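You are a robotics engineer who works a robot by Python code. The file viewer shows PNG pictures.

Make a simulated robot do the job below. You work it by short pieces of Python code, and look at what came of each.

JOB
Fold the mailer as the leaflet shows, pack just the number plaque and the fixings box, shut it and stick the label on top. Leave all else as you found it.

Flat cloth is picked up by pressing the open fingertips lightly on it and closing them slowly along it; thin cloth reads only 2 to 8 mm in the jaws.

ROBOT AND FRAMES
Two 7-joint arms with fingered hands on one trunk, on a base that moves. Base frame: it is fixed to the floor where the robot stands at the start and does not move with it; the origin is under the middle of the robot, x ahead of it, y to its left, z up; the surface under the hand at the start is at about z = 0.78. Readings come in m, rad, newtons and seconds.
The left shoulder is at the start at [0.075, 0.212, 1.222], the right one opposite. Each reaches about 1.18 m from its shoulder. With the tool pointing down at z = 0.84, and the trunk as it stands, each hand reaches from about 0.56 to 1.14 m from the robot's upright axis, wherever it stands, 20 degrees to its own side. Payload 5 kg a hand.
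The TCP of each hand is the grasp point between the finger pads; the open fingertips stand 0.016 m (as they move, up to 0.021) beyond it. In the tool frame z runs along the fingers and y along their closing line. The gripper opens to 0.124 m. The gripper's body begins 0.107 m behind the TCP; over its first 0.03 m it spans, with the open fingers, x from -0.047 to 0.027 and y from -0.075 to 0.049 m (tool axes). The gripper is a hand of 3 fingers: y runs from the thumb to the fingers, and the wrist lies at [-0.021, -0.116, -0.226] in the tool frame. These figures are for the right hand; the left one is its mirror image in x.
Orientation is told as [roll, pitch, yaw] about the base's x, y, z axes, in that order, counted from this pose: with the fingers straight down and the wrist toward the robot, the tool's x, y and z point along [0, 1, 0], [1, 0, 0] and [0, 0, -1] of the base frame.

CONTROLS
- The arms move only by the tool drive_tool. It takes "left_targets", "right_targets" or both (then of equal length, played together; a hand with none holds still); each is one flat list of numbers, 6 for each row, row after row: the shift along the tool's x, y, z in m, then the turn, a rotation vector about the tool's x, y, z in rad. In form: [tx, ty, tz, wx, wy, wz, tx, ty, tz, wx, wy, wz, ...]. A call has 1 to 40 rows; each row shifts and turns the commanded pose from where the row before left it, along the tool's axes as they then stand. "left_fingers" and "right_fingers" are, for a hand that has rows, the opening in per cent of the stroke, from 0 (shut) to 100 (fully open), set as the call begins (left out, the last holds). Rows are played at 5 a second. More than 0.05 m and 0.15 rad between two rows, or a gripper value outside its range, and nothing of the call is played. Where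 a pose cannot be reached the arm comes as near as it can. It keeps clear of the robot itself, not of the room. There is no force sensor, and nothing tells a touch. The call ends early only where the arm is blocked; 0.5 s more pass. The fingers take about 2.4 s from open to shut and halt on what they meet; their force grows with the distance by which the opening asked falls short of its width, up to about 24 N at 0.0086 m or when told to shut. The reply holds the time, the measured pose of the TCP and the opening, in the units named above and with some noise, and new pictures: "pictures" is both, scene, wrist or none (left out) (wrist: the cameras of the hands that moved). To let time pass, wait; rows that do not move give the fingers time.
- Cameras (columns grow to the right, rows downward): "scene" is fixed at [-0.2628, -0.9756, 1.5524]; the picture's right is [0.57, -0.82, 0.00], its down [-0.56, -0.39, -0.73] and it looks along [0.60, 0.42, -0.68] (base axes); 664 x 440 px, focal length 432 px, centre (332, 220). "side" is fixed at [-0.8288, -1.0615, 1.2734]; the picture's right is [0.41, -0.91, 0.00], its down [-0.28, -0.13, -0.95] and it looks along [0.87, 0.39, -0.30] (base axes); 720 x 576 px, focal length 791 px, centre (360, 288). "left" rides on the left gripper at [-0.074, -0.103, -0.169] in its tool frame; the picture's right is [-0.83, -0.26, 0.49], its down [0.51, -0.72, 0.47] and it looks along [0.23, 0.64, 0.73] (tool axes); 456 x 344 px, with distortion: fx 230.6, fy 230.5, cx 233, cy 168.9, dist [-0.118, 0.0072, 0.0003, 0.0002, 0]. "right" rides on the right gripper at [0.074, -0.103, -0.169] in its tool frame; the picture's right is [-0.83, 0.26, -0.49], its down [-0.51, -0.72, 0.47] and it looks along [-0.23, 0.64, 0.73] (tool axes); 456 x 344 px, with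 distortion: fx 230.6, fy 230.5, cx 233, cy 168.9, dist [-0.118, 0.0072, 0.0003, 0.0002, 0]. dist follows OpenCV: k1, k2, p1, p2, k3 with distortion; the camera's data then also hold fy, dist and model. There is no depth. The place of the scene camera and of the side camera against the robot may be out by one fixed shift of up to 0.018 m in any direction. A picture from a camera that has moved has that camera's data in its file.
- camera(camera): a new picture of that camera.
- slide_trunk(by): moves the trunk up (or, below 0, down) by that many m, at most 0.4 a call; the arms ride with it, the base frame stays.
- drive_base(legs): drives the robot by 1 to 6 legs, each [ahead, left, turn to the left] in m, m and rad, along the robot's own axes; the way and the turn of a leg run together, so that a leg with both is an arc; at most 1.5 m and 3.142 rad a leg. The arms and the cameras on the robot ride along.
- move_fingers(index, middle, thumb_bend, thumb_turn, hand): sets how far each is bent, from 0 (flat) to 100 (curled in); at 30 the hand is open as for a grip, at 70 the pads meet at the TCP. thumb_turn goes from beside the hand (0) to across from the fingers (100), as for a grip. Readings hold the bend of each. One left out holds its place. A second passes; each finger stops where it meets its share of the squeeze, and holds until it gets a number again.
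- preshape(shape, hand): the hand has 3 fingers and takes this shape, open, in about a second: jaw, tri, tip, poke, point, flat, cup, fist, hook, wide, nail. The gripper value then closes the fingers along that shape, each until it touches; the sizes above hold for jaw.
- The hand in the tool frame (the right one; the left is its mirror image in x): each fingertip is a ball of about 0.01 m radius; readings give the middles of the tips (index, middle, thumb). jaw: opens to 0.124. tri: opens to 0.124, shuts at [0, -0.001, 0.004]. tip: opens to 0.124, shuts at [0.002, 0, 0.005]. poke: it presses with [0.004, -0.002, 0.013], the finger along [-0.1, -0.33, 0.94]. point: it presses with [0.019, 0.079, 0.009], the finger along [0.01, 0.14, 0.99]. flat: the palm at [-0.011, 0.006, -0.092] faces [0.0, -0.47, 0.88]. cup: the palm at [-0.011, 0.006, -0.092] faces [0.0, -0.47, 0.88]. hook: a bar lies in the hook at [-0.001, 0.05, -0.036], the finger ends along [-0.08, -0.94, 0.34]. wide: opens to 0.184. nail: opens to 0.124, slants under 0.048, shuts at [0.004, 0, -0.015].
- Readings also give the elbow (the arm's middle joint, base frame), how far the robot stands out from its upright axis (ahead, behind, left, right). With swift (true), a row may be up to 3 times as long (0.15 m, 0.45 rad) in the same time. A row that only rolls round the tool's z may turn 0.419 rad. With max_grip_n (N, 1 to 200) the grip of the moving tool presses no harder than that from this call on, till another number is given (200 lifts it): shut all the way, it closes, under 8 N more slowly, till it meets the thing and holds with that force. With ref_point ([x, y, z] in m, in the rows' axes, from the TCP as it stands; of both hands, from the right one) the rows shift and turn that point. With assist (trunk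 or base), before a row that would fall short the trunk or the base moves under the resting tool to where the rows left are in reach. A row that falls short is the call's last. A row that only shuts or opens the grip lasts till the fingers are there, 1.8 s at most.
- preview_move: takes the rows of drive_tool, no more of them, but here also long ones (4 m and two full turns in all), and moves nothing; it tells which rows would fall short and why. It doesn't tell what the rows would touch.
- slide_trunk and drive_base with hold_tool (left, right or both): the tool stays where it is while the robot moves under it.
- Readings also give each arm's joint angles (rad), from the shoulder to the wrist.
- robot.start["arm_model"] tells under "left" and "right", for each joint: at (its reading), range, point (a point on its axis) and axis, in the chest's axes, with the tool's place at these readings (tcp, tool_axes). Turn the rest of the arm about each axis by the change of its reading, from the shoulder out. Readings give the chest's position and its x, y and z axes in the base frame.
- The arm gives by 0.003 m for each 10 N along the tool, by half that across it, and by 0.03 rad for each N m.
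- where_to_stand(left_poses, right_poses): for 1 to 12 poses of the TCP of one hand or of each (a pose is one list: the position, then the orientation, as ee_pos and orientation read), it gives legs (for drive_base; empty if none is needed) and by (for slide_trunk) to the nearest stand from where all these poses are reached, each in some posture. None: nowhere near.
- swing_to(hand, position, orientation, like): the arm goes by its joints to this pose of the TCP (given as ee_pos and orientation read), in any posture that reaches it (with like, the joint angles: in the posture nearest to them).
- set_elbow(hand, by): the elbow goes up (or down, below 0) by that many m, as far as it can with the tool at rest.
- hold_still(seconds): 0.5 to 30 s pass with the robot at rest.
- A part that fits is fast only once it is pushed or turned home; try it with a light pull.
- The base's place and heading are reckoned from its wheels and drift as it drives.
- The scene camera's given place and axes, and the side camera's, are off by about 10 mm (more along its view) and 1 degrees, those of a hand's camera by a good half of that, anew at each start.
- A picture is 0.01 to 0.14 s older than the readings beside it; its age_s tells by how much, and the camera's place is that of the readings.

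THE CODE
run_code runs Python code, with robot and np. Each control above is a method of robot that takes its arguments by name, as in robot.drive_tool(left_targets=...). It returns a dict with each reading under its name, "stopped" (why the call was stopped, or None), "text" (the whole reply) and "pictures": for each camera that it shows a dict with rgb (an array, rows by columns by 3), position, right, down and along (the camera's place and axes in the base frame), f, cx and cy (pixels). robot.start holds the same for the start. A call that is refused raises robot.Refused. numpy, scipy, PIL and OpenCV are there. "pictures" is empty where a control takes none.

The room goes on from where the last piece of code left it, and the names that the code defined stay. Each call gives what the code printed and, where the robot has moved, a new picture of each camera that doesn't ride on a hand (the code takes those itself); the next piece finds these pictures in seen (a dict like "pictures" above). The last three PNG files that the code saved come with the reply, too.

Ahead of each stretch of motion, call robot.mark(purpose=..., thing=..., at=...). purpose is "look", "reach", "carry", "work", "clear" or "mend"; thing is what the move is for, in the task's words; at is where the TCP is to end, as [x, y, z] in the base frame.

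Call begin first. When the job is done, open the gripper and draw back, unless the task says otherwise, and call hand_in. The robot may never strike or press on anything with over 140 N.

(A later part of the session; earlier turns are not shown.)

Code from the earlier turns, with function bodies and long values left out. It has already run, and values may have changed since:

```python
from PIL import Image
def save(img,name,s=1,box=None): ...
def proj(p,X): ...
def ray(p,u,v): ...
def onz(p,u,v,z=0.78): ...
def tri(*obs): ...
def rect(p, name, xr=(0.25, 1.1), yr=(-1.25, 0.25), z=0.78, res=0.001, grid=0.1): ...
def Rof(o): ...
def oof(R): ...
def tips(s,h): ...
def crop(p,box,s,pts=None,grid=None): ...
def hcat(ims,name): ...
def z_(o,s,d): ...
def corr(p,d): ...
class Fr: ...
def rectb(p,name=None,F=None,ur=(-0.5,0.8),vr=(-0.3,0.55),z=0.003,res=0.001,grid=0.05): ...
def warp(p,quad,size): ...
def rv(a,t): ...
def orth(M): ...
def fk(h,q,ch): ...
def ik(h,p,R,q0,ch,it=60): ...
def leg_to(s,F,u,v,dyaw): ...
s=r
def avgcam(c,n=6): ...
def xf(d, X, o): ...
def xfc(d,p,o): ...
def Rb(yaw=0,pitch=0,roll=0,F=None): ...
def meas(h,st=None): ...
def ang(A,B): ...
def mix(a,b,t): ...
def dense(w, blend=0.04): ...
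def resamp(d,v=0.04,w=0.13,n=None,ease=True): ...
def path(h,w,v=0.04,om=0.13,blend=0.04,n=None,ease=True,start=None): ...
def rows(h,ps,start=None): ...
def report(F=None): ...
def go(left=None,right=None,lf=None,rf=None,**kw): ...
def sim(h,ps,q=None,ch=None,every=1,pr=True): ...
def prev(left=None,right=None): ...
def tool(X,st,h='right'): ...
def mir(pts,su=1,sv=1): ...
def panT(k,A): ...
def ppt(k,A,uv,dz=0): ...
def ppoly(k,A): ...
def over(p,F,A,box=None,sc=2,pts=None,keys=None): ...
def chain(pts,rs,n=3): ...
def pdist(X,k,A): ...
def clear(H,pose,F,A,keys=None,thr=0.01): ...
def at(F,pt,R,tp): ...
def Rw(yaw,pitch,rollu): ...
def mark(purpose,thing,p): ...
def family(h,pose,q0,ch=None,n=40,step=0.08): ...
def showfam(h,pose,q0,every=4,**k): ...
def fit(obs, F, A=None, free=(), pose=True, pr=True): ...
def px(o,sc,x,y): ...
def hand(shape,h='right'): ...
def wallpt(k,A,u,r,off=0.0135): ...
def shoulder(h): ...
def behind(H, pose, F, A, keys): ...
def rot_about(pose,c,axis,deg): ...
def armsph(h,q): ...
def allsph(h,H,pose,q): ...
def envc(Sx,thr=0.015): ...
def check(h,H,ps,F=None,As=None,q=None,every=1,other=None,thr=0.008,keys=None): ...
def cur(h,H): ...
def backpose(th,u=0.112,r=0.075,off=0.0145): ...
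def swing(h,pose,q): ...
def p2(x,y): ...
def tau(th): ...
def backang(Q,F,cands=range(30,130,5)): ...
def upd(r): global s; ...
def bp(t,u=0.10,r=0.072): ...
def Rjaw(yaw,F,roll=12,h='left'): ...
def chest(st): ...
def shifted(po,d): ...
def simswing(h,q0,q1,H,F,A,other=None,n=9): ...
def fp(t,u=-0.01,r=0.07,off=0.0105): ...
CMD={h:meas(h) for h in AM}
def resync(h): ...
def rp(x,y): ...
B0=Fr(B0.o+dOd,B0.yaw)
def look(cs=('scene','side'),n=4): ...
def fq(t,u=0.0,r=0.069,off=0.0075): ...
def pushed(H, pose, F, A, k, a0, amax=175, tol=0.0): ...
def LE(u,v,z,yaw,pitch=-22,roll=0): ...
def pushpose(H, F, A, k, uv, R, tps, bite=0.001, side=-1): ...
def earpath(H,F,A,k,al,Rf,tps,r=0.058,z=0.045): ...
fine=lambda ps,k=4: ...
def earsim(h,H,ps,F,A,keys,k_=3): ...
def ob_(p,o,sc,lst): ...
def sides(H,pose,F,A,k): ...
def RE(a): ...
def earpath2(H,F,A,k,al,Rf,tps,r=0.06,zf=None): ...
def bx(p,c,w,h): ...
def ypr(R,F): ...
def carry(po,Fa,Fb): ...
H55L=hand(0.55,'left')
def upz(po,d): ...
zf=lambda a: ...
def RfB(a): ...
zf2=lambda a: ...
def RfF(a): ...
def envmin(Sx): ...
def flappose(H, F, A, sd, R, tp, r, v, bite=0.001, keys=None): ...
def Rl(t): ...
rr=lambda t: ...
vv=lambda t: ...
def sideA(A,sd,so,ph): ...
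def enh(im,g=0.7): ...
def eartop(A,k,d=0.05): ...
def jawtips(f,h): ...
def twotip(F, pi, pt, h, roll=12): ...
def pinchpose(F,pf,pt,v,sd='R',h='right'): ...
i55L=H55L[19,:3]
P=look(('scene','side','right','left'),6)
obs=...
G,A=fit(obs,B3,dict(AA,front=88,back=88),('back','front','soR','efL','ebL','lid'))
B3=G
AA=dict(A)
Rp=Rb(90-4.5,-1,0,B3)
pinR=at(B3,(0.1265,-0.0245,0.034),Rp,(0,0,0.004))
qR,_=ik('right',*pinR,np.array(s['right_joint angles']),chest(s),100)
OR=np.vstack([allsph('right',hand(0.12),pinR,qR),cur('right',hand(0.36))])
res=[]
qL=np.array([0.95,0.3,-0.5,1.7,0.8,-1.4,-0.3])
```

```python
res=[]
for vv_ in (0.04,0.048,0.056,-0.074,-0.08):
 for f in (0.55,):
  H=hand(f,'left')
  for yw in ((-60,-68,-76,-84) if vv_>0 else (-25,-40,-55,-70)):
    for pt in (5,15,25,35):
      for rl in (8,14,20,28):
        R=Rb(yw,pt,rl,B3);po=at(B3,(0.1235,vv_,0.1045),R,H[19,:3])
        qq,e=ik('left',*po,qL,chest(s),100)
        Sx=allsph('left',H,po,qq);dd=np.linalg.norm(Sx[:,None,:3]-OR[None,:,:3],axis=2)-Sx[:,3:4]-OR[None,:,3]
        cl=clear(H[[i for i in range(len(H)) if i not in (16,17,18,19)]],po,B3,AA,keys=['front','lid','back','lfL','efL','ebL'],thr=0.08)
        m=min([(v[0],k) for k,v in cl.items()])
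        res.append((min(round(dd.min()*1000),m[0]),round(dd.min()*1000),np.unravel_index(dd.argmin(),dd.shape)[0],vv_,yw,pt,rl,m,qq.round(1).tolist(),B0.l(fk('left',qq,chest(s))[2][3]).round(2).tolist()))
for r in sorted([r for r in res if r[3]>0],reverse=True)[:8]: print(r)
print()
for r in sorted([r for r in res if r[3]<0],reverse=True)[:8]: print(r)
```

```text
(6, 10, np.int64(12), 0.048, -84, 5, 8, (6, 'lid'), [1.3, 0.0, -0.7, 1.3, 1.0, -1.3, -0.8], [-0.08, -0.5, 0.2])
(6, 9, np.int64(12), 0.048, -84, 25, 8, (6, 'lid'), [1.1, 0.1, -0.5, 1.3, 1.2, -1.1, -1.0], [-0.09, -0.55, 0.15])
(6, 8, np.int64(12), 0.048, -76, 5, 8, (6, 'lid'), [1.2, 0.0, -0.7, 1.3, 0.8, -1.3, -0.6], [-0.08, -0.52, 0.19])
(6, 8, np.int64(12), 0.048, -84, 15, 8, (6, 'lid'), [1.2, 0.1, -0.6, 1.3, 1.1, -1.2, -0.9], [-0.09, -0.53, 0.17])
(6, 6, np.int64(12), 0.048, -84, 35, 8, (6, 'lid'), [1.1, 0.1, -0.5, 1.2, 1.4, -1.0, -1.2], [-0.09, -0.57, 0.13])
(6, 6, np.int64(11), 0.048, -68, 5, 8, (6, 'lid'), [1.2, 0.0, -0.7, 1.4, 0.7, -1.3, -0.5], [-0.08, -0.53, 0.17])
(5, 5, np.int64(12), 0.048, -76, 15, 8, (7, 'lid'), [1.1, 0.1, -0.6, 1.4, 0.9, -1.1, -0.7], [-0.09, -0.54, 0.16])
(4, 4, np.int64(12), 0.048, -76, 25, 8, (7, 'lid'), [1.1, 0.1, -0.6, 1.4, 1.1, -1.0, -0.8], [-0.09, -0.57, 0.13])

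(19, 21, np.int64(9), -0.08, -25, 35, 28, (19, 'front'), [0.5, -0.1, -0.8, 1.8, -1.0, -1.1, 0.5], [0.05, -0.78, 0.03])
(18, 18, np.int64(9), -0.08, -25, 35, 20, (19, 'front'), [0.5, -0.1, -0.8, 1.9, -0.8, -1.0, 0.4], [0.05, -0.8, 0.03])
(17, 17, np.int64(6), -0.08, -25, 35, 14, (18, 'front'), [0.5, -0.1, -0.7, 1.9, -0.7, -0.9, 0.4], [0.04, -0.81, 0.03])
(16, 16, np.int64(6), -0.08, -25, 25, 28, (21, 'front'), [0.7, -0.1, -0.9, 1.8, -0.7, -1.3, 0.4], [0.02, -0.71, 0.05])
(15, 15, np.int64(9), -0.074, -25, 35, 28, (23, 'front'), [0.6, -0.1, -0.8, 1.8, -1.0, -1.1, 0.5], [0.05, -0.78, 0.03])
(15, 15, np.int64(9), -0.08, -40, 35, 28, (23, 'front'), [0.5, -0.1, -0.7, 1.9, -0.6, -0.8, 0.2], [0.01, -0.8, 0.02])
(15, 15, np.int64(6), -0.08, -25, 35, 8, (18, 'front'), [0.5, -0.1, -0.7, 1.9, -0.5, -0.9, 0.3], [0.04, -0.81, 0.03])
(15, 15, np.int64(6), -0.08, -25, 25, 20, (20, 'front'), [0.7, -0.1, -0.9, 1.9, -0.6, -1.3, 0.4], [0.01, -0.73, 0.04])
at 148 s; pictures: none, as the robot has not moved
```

```python
Rp=Rb(90-4,-1,-18,B3)
pinR=at(B3,(0.1265,-0.0245,0.040),Rp,(0,0,0.004))
pr=path('right',[pinR],v=0.01,om=0.07)
H12=hand(0.12)
qr=check('right',H12,pr,B3,AA,keys=['front','lid','back','base'])
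OR=allsph('right',H12,pinR,qr[-1])
RpL=Rb(-80,15,9,B3)
prL=at(B3,(0.1245,0.036,0.1045),RpL,i55L)
pl=path('left',[at(B3,(-0.31,-0.06,0.14),Rb(-62,28,3,B3),i55L),at(B3,(-0.05,0.02,0.165),Rb(-78,17,8,B3),i55L),at(B3,(0.09,0.036,0.14),RpL,i55L),upz(prL,0.012)],v=0.042,blend=0.05)
ql=check('left',H55L,pl+[prL],B3,AA,other=OR,thr=0.02)
print(len(pl),len(pr))
```

```text
0  m0.82 q [ 1.8  0.9 -1.7  1.5  2.  -0.9 -1.2] el [ 0.68 -0.46  0.42] {}
1  m0.84 q [ 1.8  0.9 -1.7  1.5  2.  -0.8 -1.2] el [ 0.69 -0.46  0.42] {}
2  m0.83 q [ 1.8  0.9 -1.7  1.6  2.  -0.7 -1.2] el [ 0.7  -0.47  0.42] {}
3  m0.82 q [ 1.8  0.9 -1.7  1.6  1.9 -0.7 -1.2] el [ 0.71 -0.48  0.42] {}
4  m0.82 q [ 1.8  1.  -1.7  1.6  1.9 -0.6 -1.2] el [ 0.71 -0.48  0.42] {}
5  m0.81 q [ 1.8  1.  -1.8  1.7  1.8 -0.6 -1.2] el [ 0.72 -0.49  0.42] {}
0  m0.87 q [ 0.5  0.6  0.   1.6  1.7 -1.1 -1.2] el [-0.29 -0.85  0.09] {}
1  m0.79 q [ 0.5  0.6  0.   1.7  1.6 -1.1 -1.1] el [-0.31 -0.84  0.11] {}
2  m0.72 q [ 0.6  0.6 -0.   1.8  1.6 -1.1 -1. ] el [-0.33 -0.82  0.12] {}
3  m0.68 q [ 0.6  0.6 -0.1  1.8  1.5 -1.1 -0.9] el [-0.33 -0.8   0.13] {}
4  m0.68 q [ 0.7  0.6 -0.2  1.8  1.4 -1.1 -0.8] el [-0.33 -0.76  0.13] {}
5  m0.70 q [ 0.8  0.6 -0.2  1.8  1.4 -1.2 -0.8] el [-0.31 -0.73  0.14] {}
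6  m0.72 q [ 0.9  0.6 -0.3  1.8  1.3 -1.2 -0.8] el [-0.3  -0.7   0.14] {}
7  m0.76 q [ 0.9  0.5 -0.4  1.8  1.3 -1.2 -0.8] el [-0.28 -0.67  0.14] {}
8  m0.79 q [ 1.   0.5 -0.4  1.7  1.3 -1.2 -0.8] el [-0.26 -0.64  0.15] {}
9  m0.78 q [ 1.1  0.4 -0.5  1.7  1.2 -1.2 -0.8] el [-0.24 -0.61  0.16] {}
10  m0.75 q [ 1.1  0.3 -0.5  1.6  1.2 -1.2 -0.7] el [-0.22 -0.59  0.16] {}
11  m0.69 q [ 1.1  0.3 -0.6  1.6  1.1 -1.2 -0.7] el [-0.19 -0.57  0.17] {}
12  m0.63 q [ 1.2  0.2 -0.6  1.5  1.1 -1.2 -0.7] el [-0.17 -0.55  0.17] {}
13  m0.58 q [ 1.2  0.2 -0.6  1.5  1.1 -1.2 -0.7] el [-0.14 -0.54  0.17] {}
14  m0.54 q [ 1.2  0.1 -0.7  1.4  1.  -1.1 -0.7] el [-0.12 -0.54  0.17] {'lid': (19, 9, 'in'), 'other': (37, 14, 30)}
15  m0.52 q [ 1.2  0.1 -0.7  1.4  1.  -1.1 -0.7] el [-0.11 -0.54  0.17] {'lid': (19, 9, 'in'), 'lfR': (19, 9, 'in'), 'soR': (17, 19, 'in'), 'stR': (13, 19, 'out'), 'siR': (16, 19, 'in'), 'other': (33, 12, 31)}
16  m0.52 q [ 1.2  0.1 -0.7  1.4  1.  -1.1 -0.8] el [-0.11 -0.54  0.17] {'lid': (19, 9, 'in'), 'ebR': (11, 19, 'in'), 'lfR': (19, 9, 'in'), 'soR': (5, 19, 'in'), 'stR': (1, 19, 'out'), 'siR': (4, 19, 'in'), 'other': (30, 12, 31)}
16 6
at 148 s; pictures: none, as the robot has not moved
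```

```python
prev(pl,pr+[pr[-1]]*(len(pl)-len(pr)))
mark('mend','tabs of the right inner wall',prL[0])
print(go(left=pl,right=pr,rf=11));report(B3)
P=look(('scene','side','right','left'),5)
hcat([over(P['right'],B3,AA,None,2),over(P['left'],B3,AA,None,2)],'a.png')
hcat([enh(crop(P['left'],(180,100,400,300),5)),enh(crop(P['side'],(270,270,420,410),5))],'b.png')
```

```text
every row is in reach
left fingertips at the last pose, as now bent (base frame): [[0.167, -0.602, 0.898], [0.191, -0.608, 0.902], [0.198, -0.522, 0.878]]
right fingertips at the last pose, as now bent (base frame): [[0.122, -0.547, 0.816], [0.143, -0.555, 0.823], [0.096, -0.607, 0.821]]
True
left tcp [0.0772 0.0353 0.1126] err [-3.1 -0.8  1.8] rot [ 0.002 -0.003  0.   ] w 0.066 elbow [-0.12 -0.53  0.18] q [1.197, 0.143, -0.717, 1.408, 1.047, -1.103, -0.716]
   tips [[0.1225, 0.0351, 0.1173], [0.1162, 0.059, 0.1219], [0.0359, 0.0288, 0.0985]] [48.0, 48.0, 50.0, 100.0]
right tcp [ 0.1234 -0.0242  0.0438] err [-2.9  1.6 -0. ] rot [-0.003 -0.002  0.005] w 0.0144 elbow [ 0.71 -0.48  0.43] q [1.773, 0.956, -1.763, 1.656, 1.847, -0.614, -1.178]
   tips [[0.108, -0.0296, 0.0367], [0.1088, -0.0066, 0.0451], [0.1404, -0.0244, 0.0412]] [67.0, 66.0, 65.0, 100.0]
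at 151 s; pictures: scene, side, a.png, b.png
```

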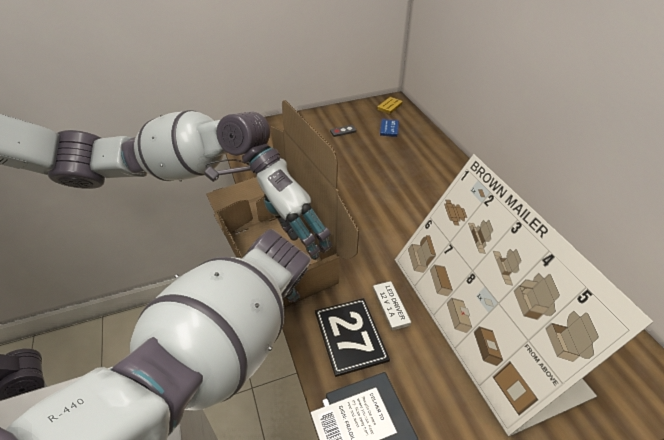

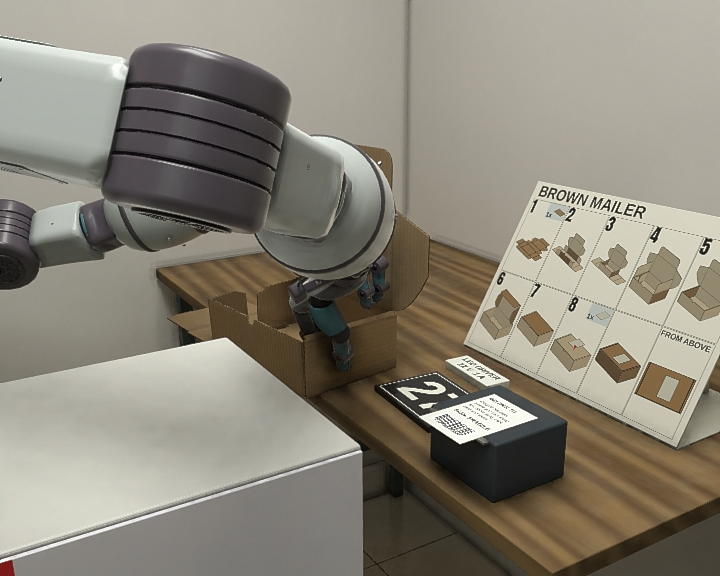

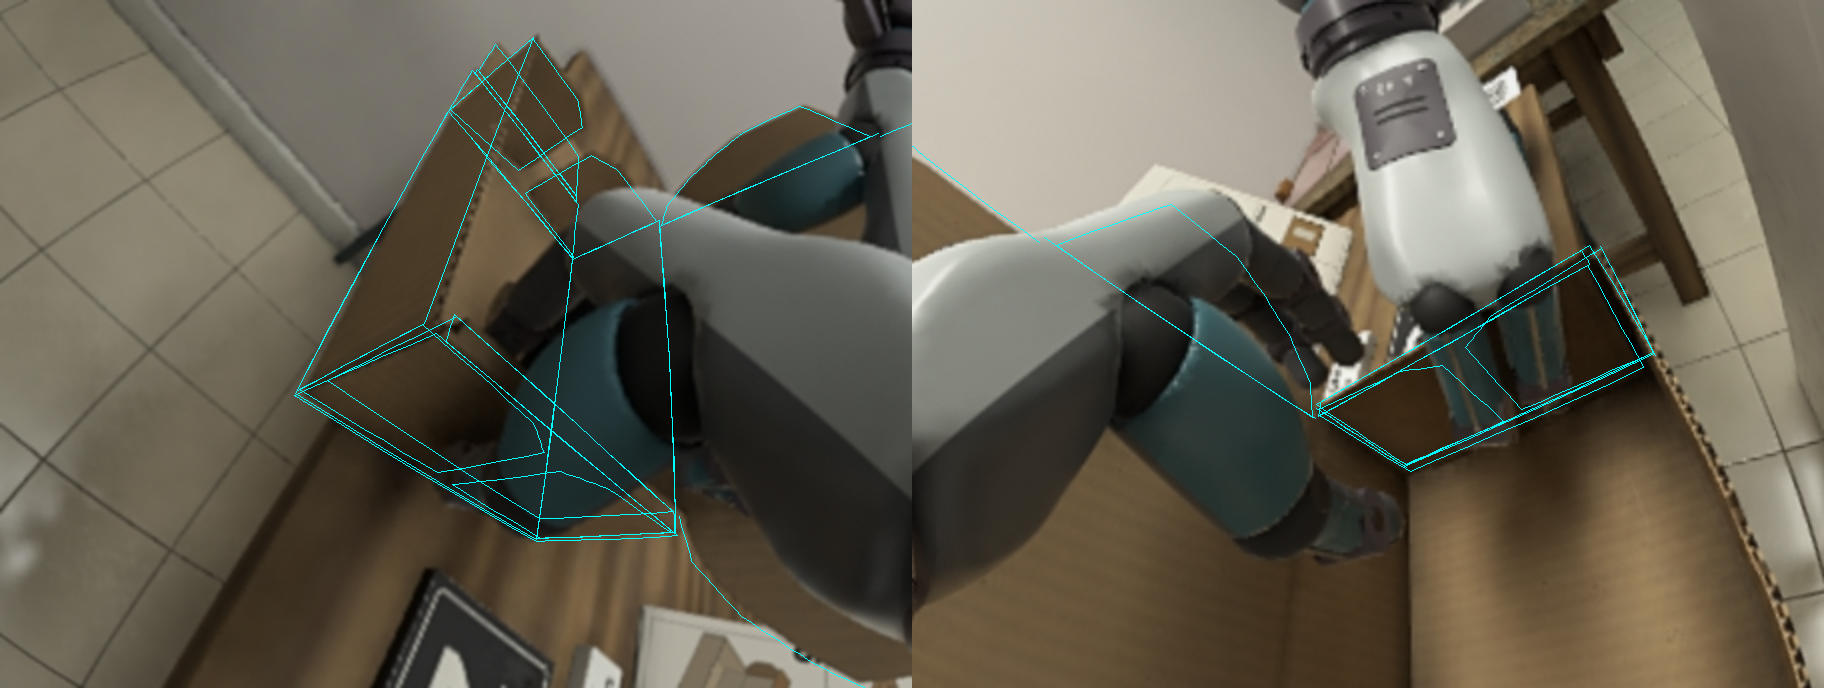

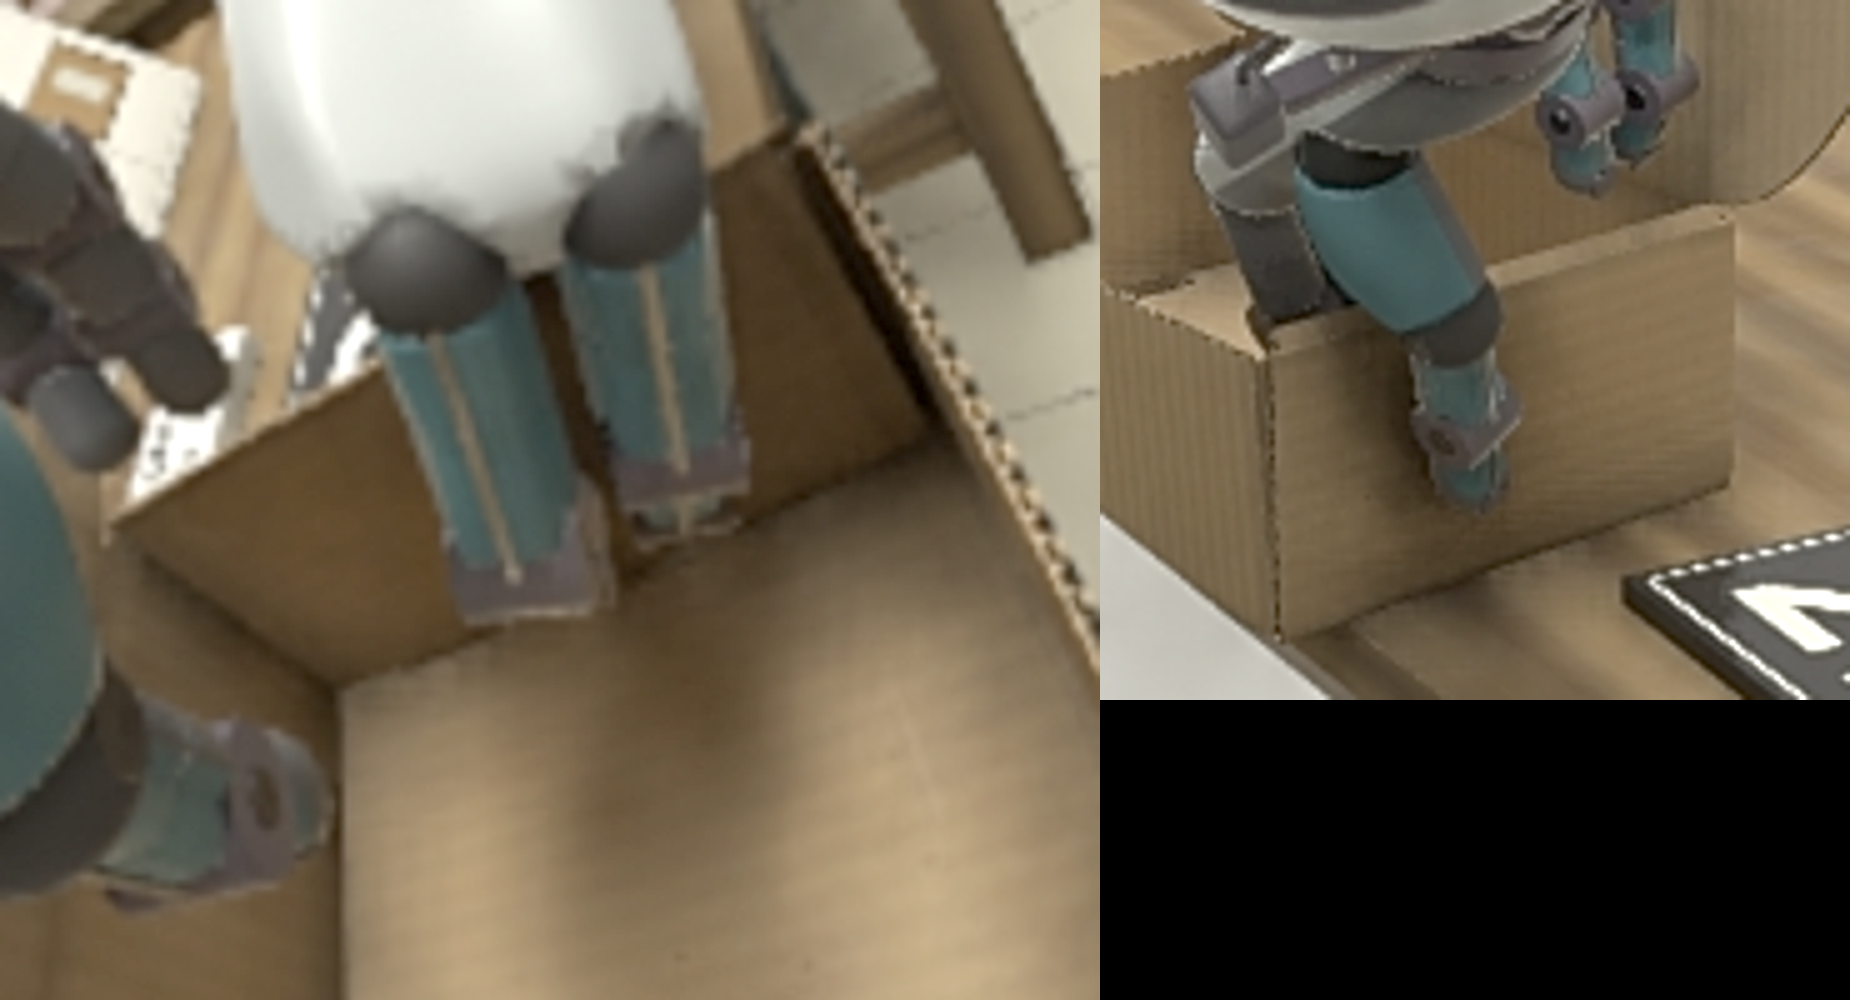

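```python
Pb=P
prL=shifted(prL,B3.d([-0.001,0,0]))
print(go(left=[upz(prL,0.004),upz(prL,-0.002),upz(prL,-0.006),upz(prL,-0.008)]));report(B3)
P=look(('scene','side','right','left'),5)
hcat([enh(crop(Pb['side'],(290,300,410,405),7)),enh(crop(P['side'],(290,300,410,405),7))],'a.png')
hcat([enh(crop(Pb['left'],(180,100,400,300),4)),enh(crop(P['left'],(180,100,400,300),4))],'b.png')
hcat([enh(crop(Pb['right'],(180,130,280,220),8)),enh(crop(P['right'],(180,130,280,220),8))],'c.png')
```

```text
True
left tcp [0.0787 0.0357 0.0964] err [-0.5 -0.4  5.6] rot [ 0.006 -0.014  0.   ] w 0.0669 elbow [-0.12 -0.54  0.17] q [1.178, 0.141, -0.716, 1.388, 1.056, -1.073, -0.747]
   tips [[0.1234, 0.0363, 0.1016], [0.1177, 0.0593, 0.1062], [0.0366, 0.0296, 0.0811]] [48.0, 48.0, 50.0, 100.0]
right tcp [ 0.1233 -0.0247  0.044 ] err [-3.   1.1  0.2] rot [-0.001 -0.002  0.005] w 0.0129 elbow [ 0.71 -0.48  0.42] q [1.773, 0.955, -1.763, 1.655, 1.847, -0.614, -1.18]
   tips [[0.1079, -0.0301, 0.0369], [0.1087, -0.0071, 0.0454], [0.1403, -0.0249, 0.0414]] [67.0, 66.0, 66.0, 100.0]
at 152 s; pictures: scene, side, a.png, b.png, c.png
```

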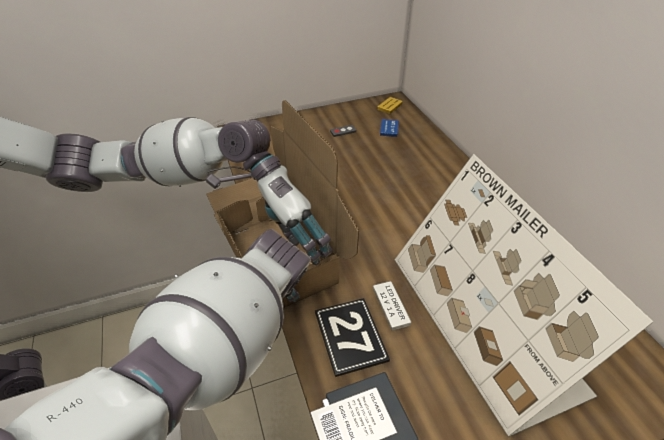

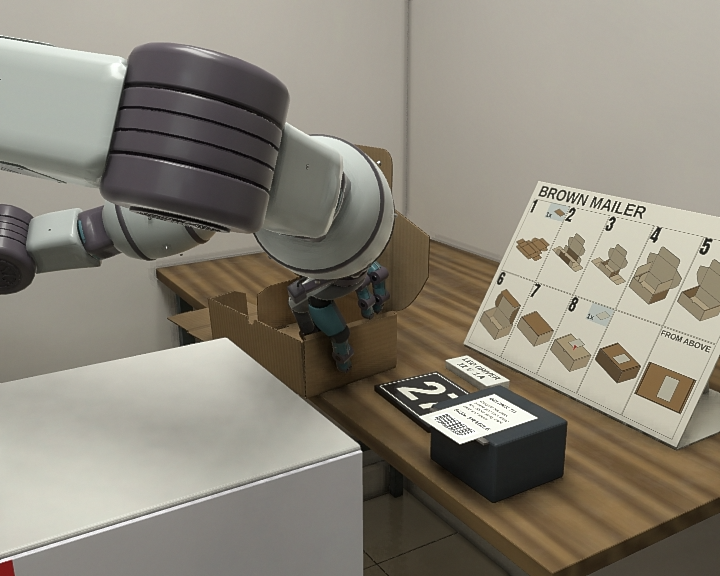

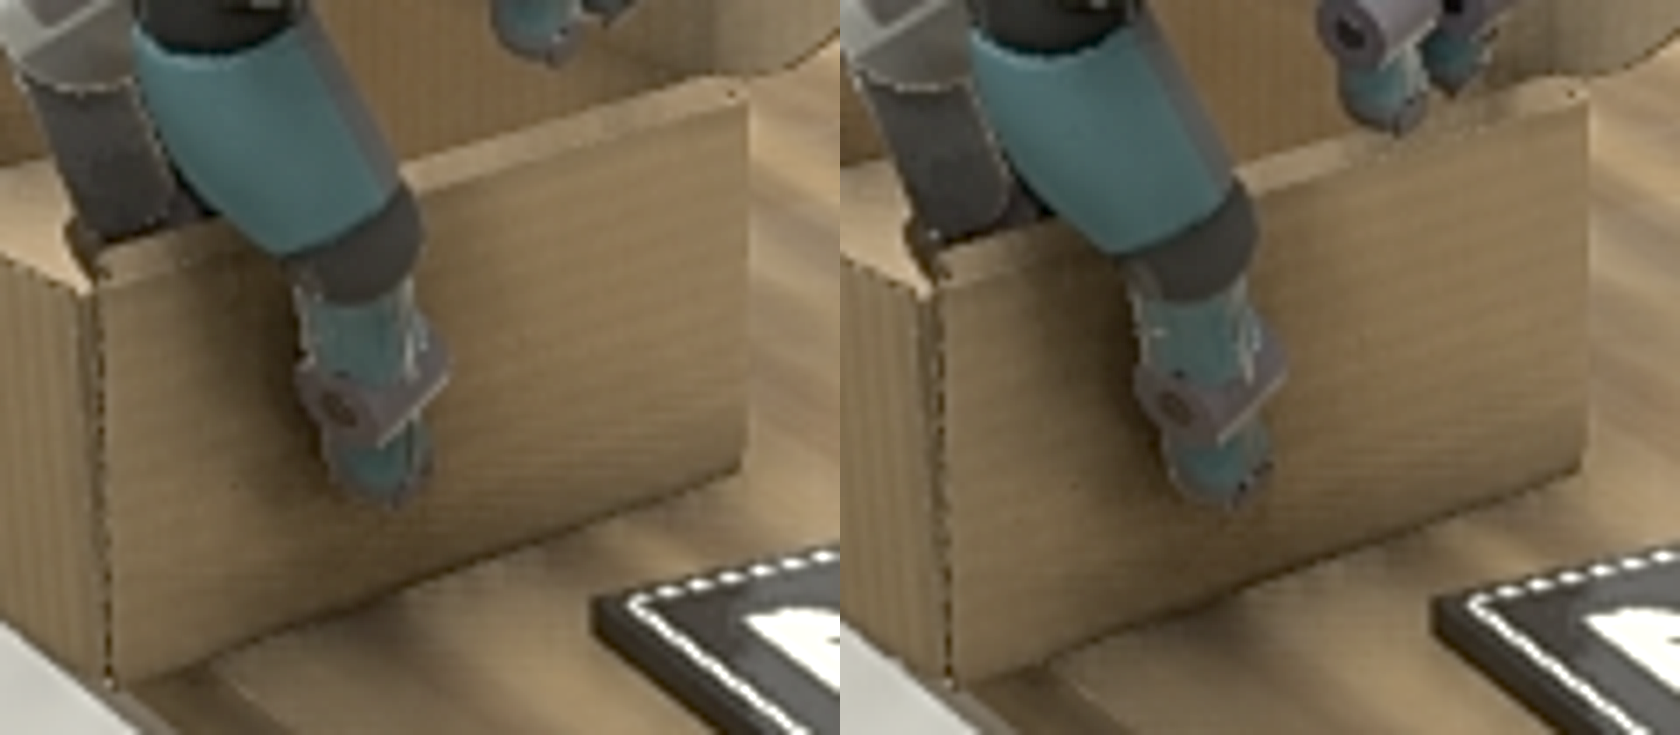

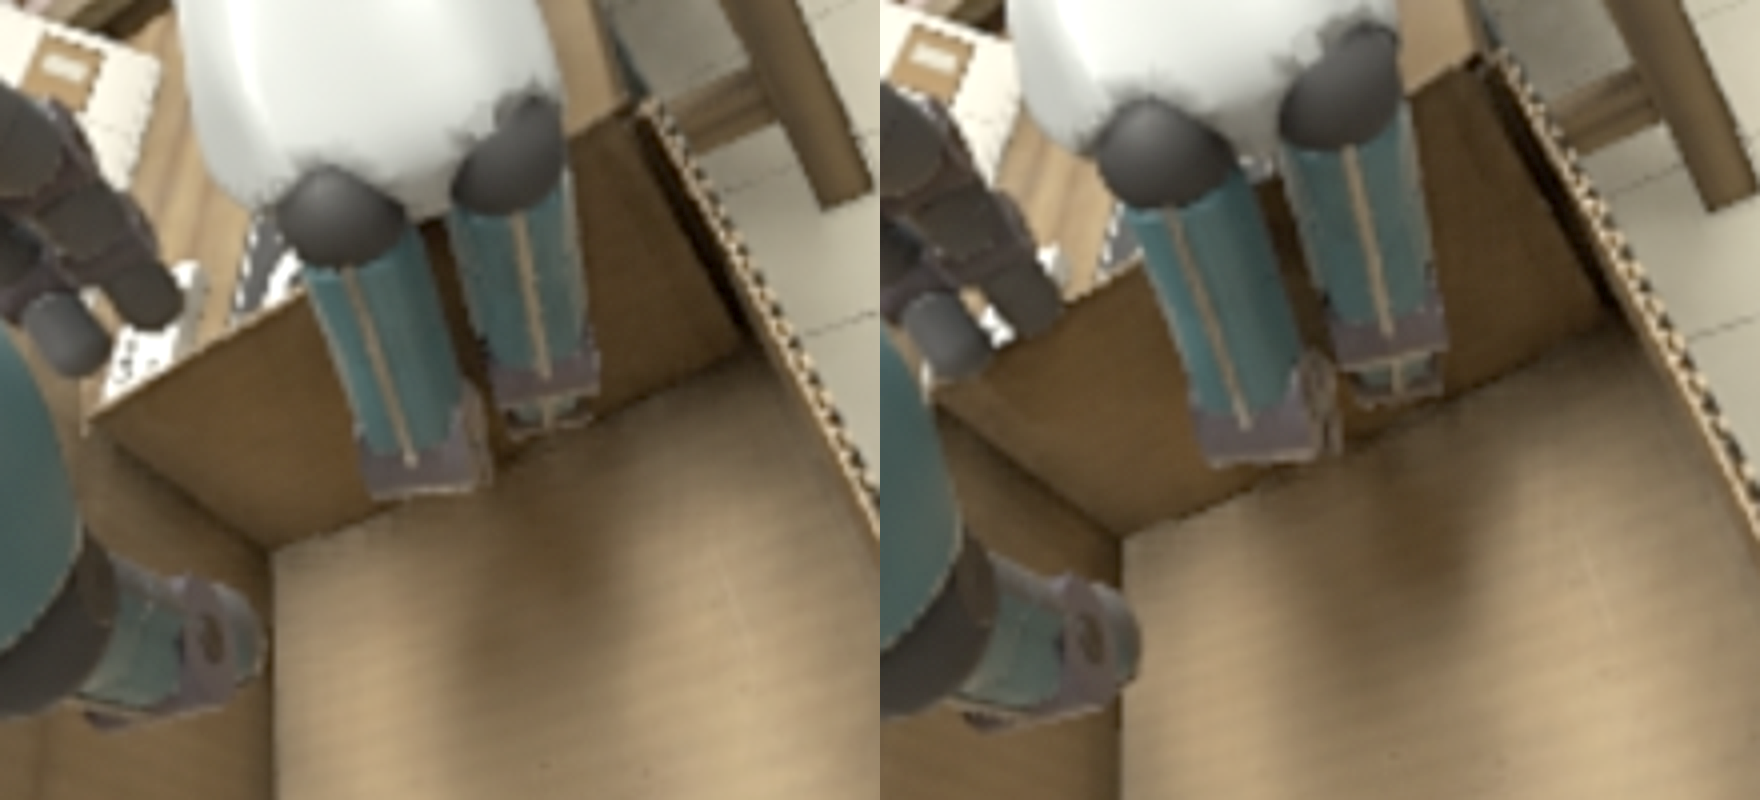

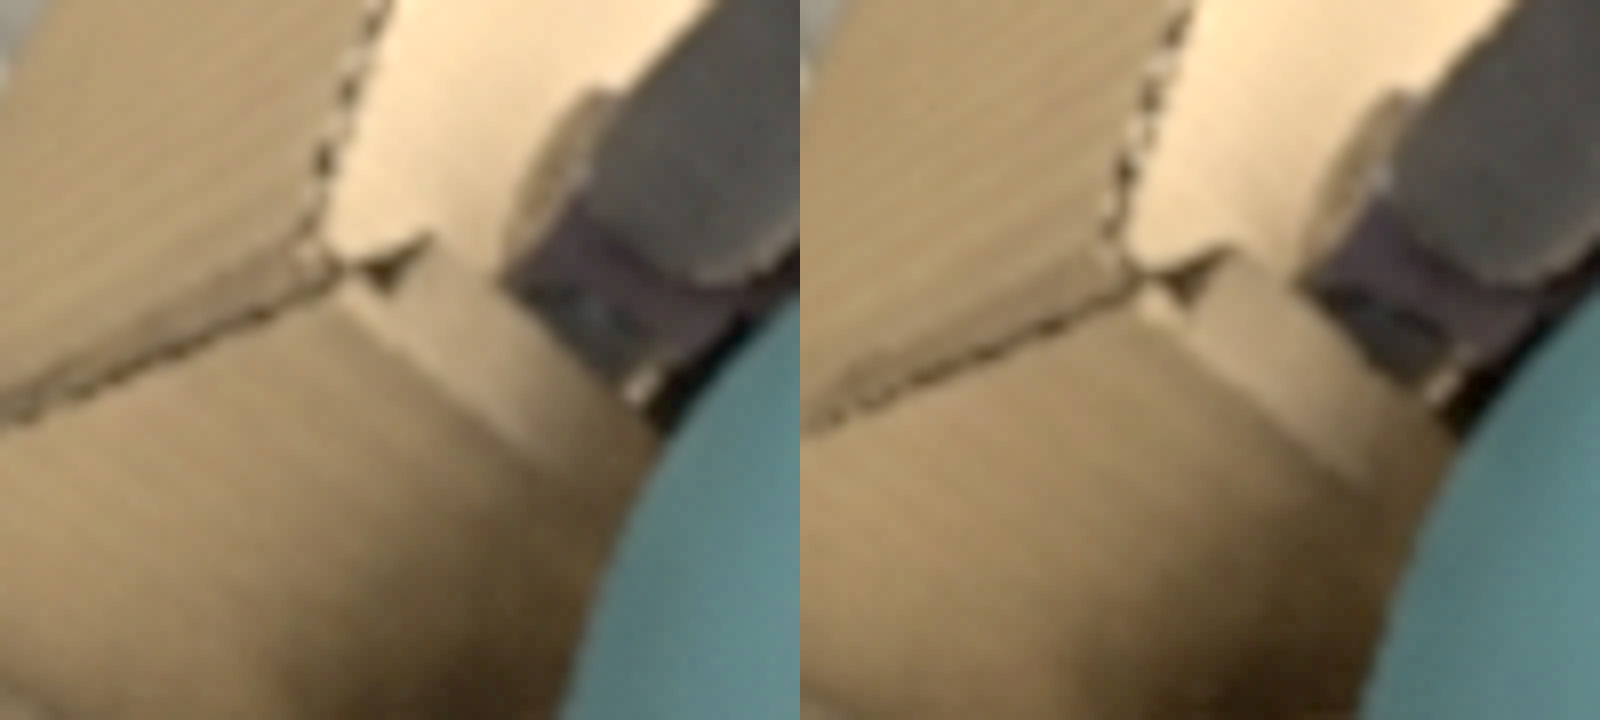

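```python
Pb=P
print(go(right=[CMD['right']]*4,rf=5));report(B3)
Pc=look(('side','right','left'),4)
print(go(right=[CMD['right']]*5,rf=34));report(B3)
P=look(('scene','side','right','left'),4)
hcat([enh(crop(p['side'],(290,300,410,405),5)) for p in (Pb,Pc,P)],'a.png')
hcat([enh(crop(p['left'],(220,150,380,260),4)) for p in (Pb,Pc,P)],'b.png')
hcat([enh(crop(p['right'],(180,130,280,220),6)) for p in (Pb,Pc,P)],'c.png')
```

```text
True
left tcp [0.0788 0.0361 0.0964] err [-0.5  0.1  5.6] rot [ 0.007 -0.015  0.001] w 0.0671 elbow [-0.12 -0.54  0.17] q [1.178, 0.141, -0.716, 1.389, 1.056, -1.073, -0.747]
   tips [[0.1222, 0.0358, 0.1026], [0.1177, 0.0598, 0.1062], [0.0367, 0.03, 0.081]] [48.0, 48.0, 49.0, 100.0]
right tcp [ 0.1249 -0.0249  0.0432] err [-1.4  0.8 -0.6] rot [-0.003 -0.002  0.005] w 0.0099 elbow [ 0.71 -0.48  0.42] q [1.772, 0.956, -1.763, 1.655, 1.847, -0.614, -1.18]
   tips [[0.1116, -0.0307, 0.0361], [0.1131, -0.0084, 0.0446], [0.1378, -0.0246, 0.0407]] [70.0, 68.0, 67.0, 100.0]
True
left tcp [0.0793 0.0357 0.0966] err [ 0.  -0.4  5.8] rot [ 0.007 -0.015  0.   ] w 0.0677 elbow [-0.12 -0.54  0.17] q [1.178, 0.141, -0.716, 1.389, 1.056, -1.072, -0.747]
   tips [[0.1237, 0.036, 0.1023], [0.1182, 0.0594, 0.1064], [0.0372, 0.0297, 0.0812]] [48.0, 48.0, 49.0, 100.0]
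right tcp [ 0.1236 -0.0251  0.0433] err [-2.7  0.7 -0.5] rot [-0.001 -0.002  0.005] w 0.0434 elbow [ 0.71 -0.48  0.42] q [1.773, 0.956, -1.763, 1.656, 1.847, -0.613, -1.178]
   tips [[0.0925, -0.0289, 0.0353], [0.0945, -0.006, 0.0433], [0.156, -0.0253, 0.0415]] [56.0, 56.0, 55.0, 100.0]
at 156 s; pictures: scene, side, a.png, b.png, c.png
```

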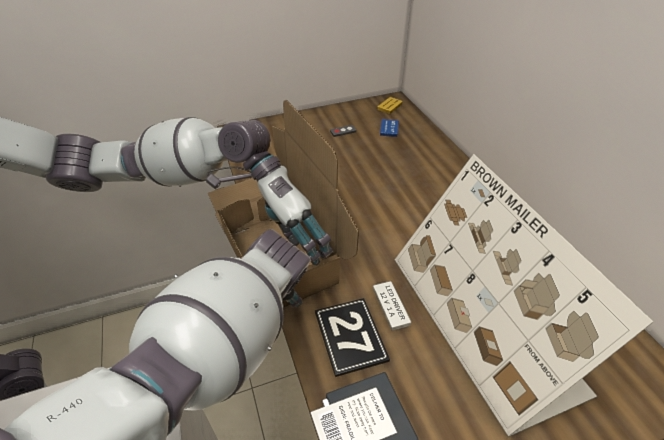

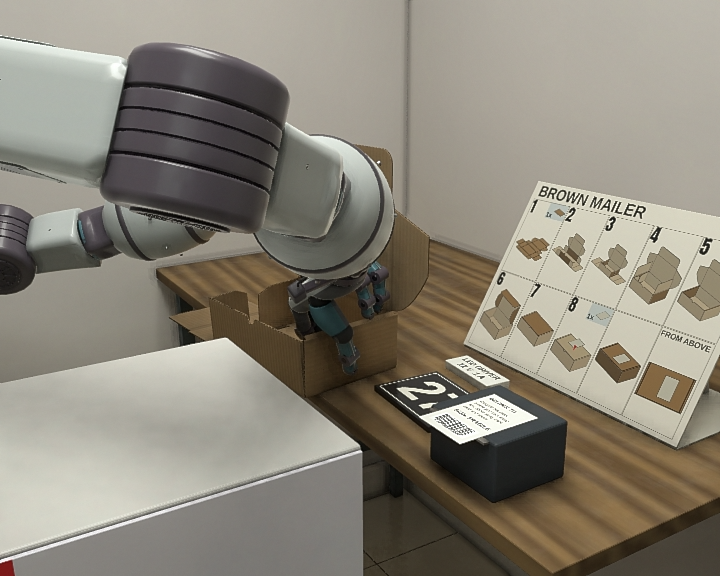

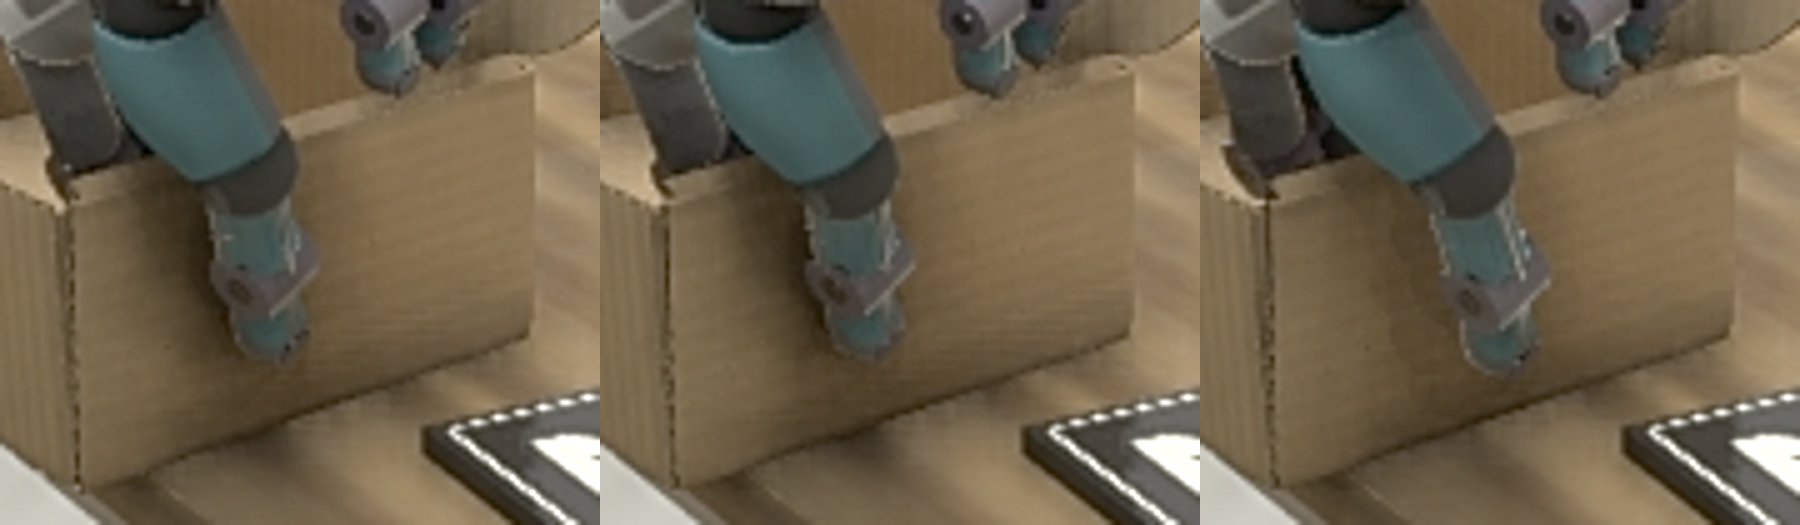

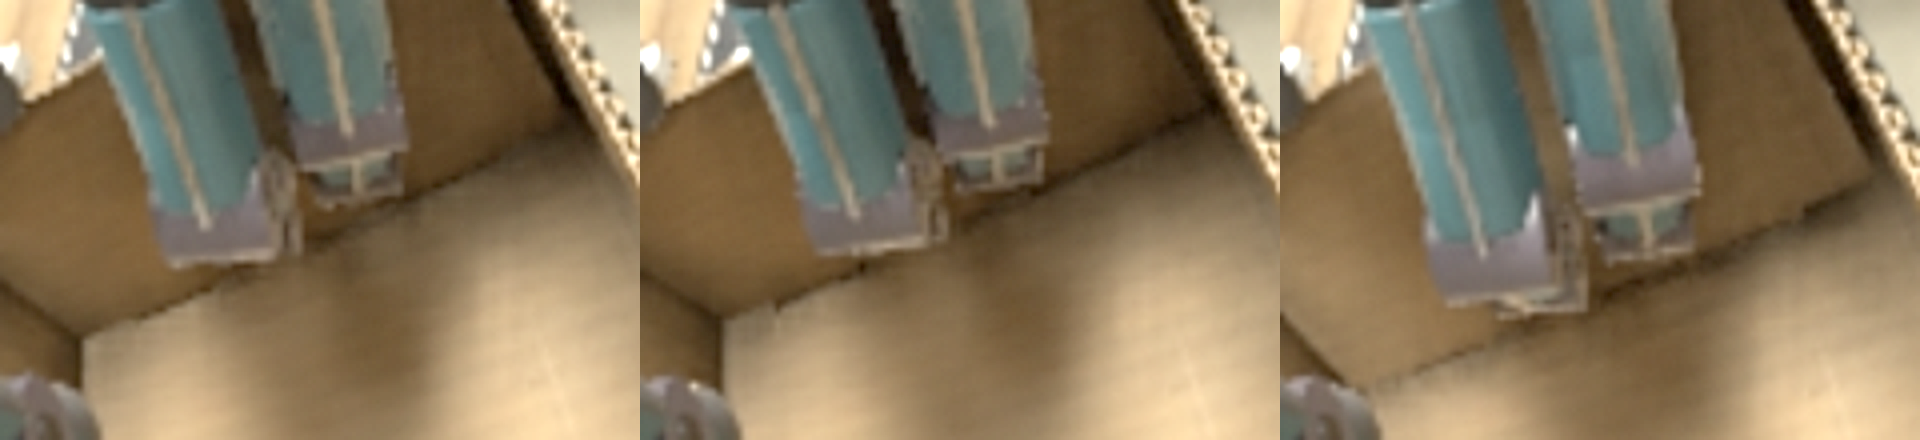

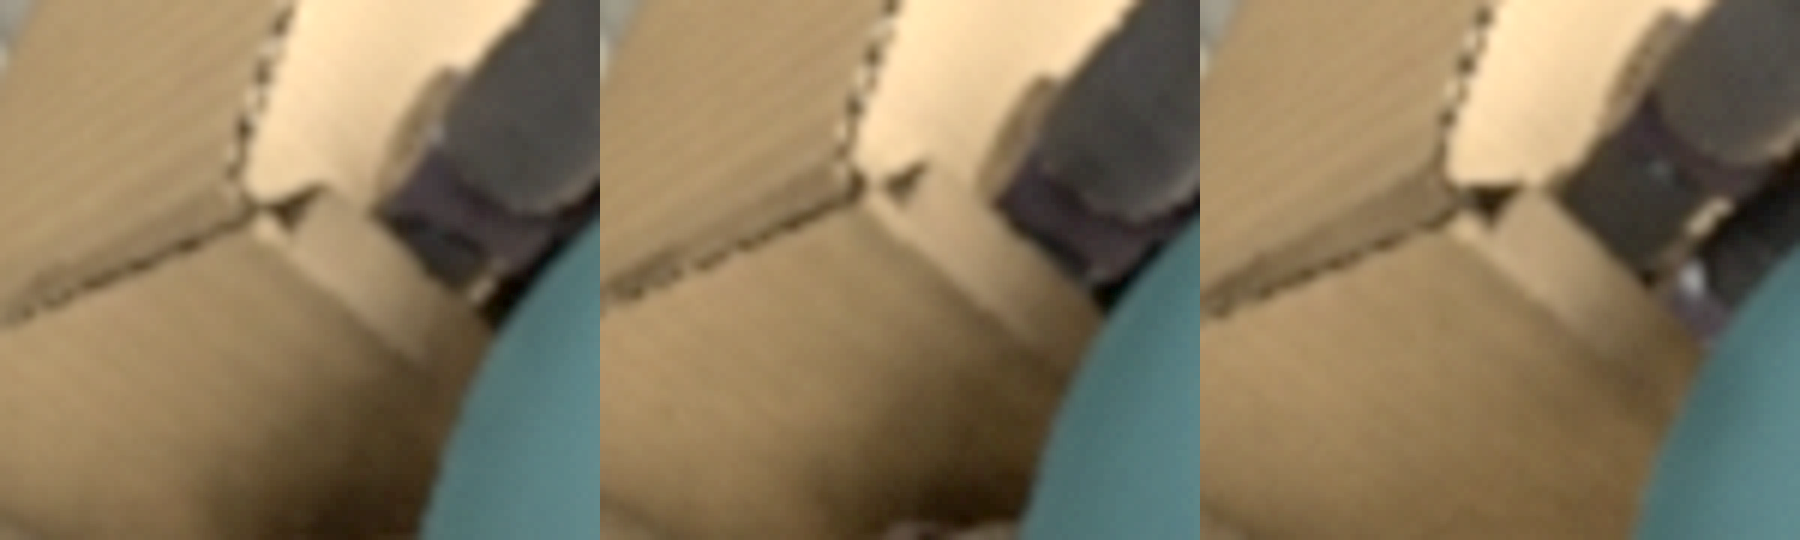

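```python
ims=[]
for p in (Pb,Pc,P):
    ims.append(enh(crop(p['left'],(230,165,370,255),9),0.6))
W=Image.new('RGB',(1260,810*2));W.paste(ims[0],(0,0));W.paste(ims[1],(0,810));W.save('a.png');ims[2].save('b.png')
for nm,p,pts in [('11%',Pb,[(85,338),(560,118)]),('5%',Pc,[(85,318),(570,103)])]:
    print(nm,[B3.l(onz(p['left'],220+x/4,150+y/4,0.783)).round(4) for x,y in pts])
```

```text
11% [array([0.1222, 0.0859, 0.003 ]), array([ 0.124 , -0.0771,  0.003 ])]
5% [array([0.1302, 0.0867, 0.003 ]), array([ 0.1274, -0.0804,  0.003 ])]
at 156 s; pictures: a.png, b.png
```

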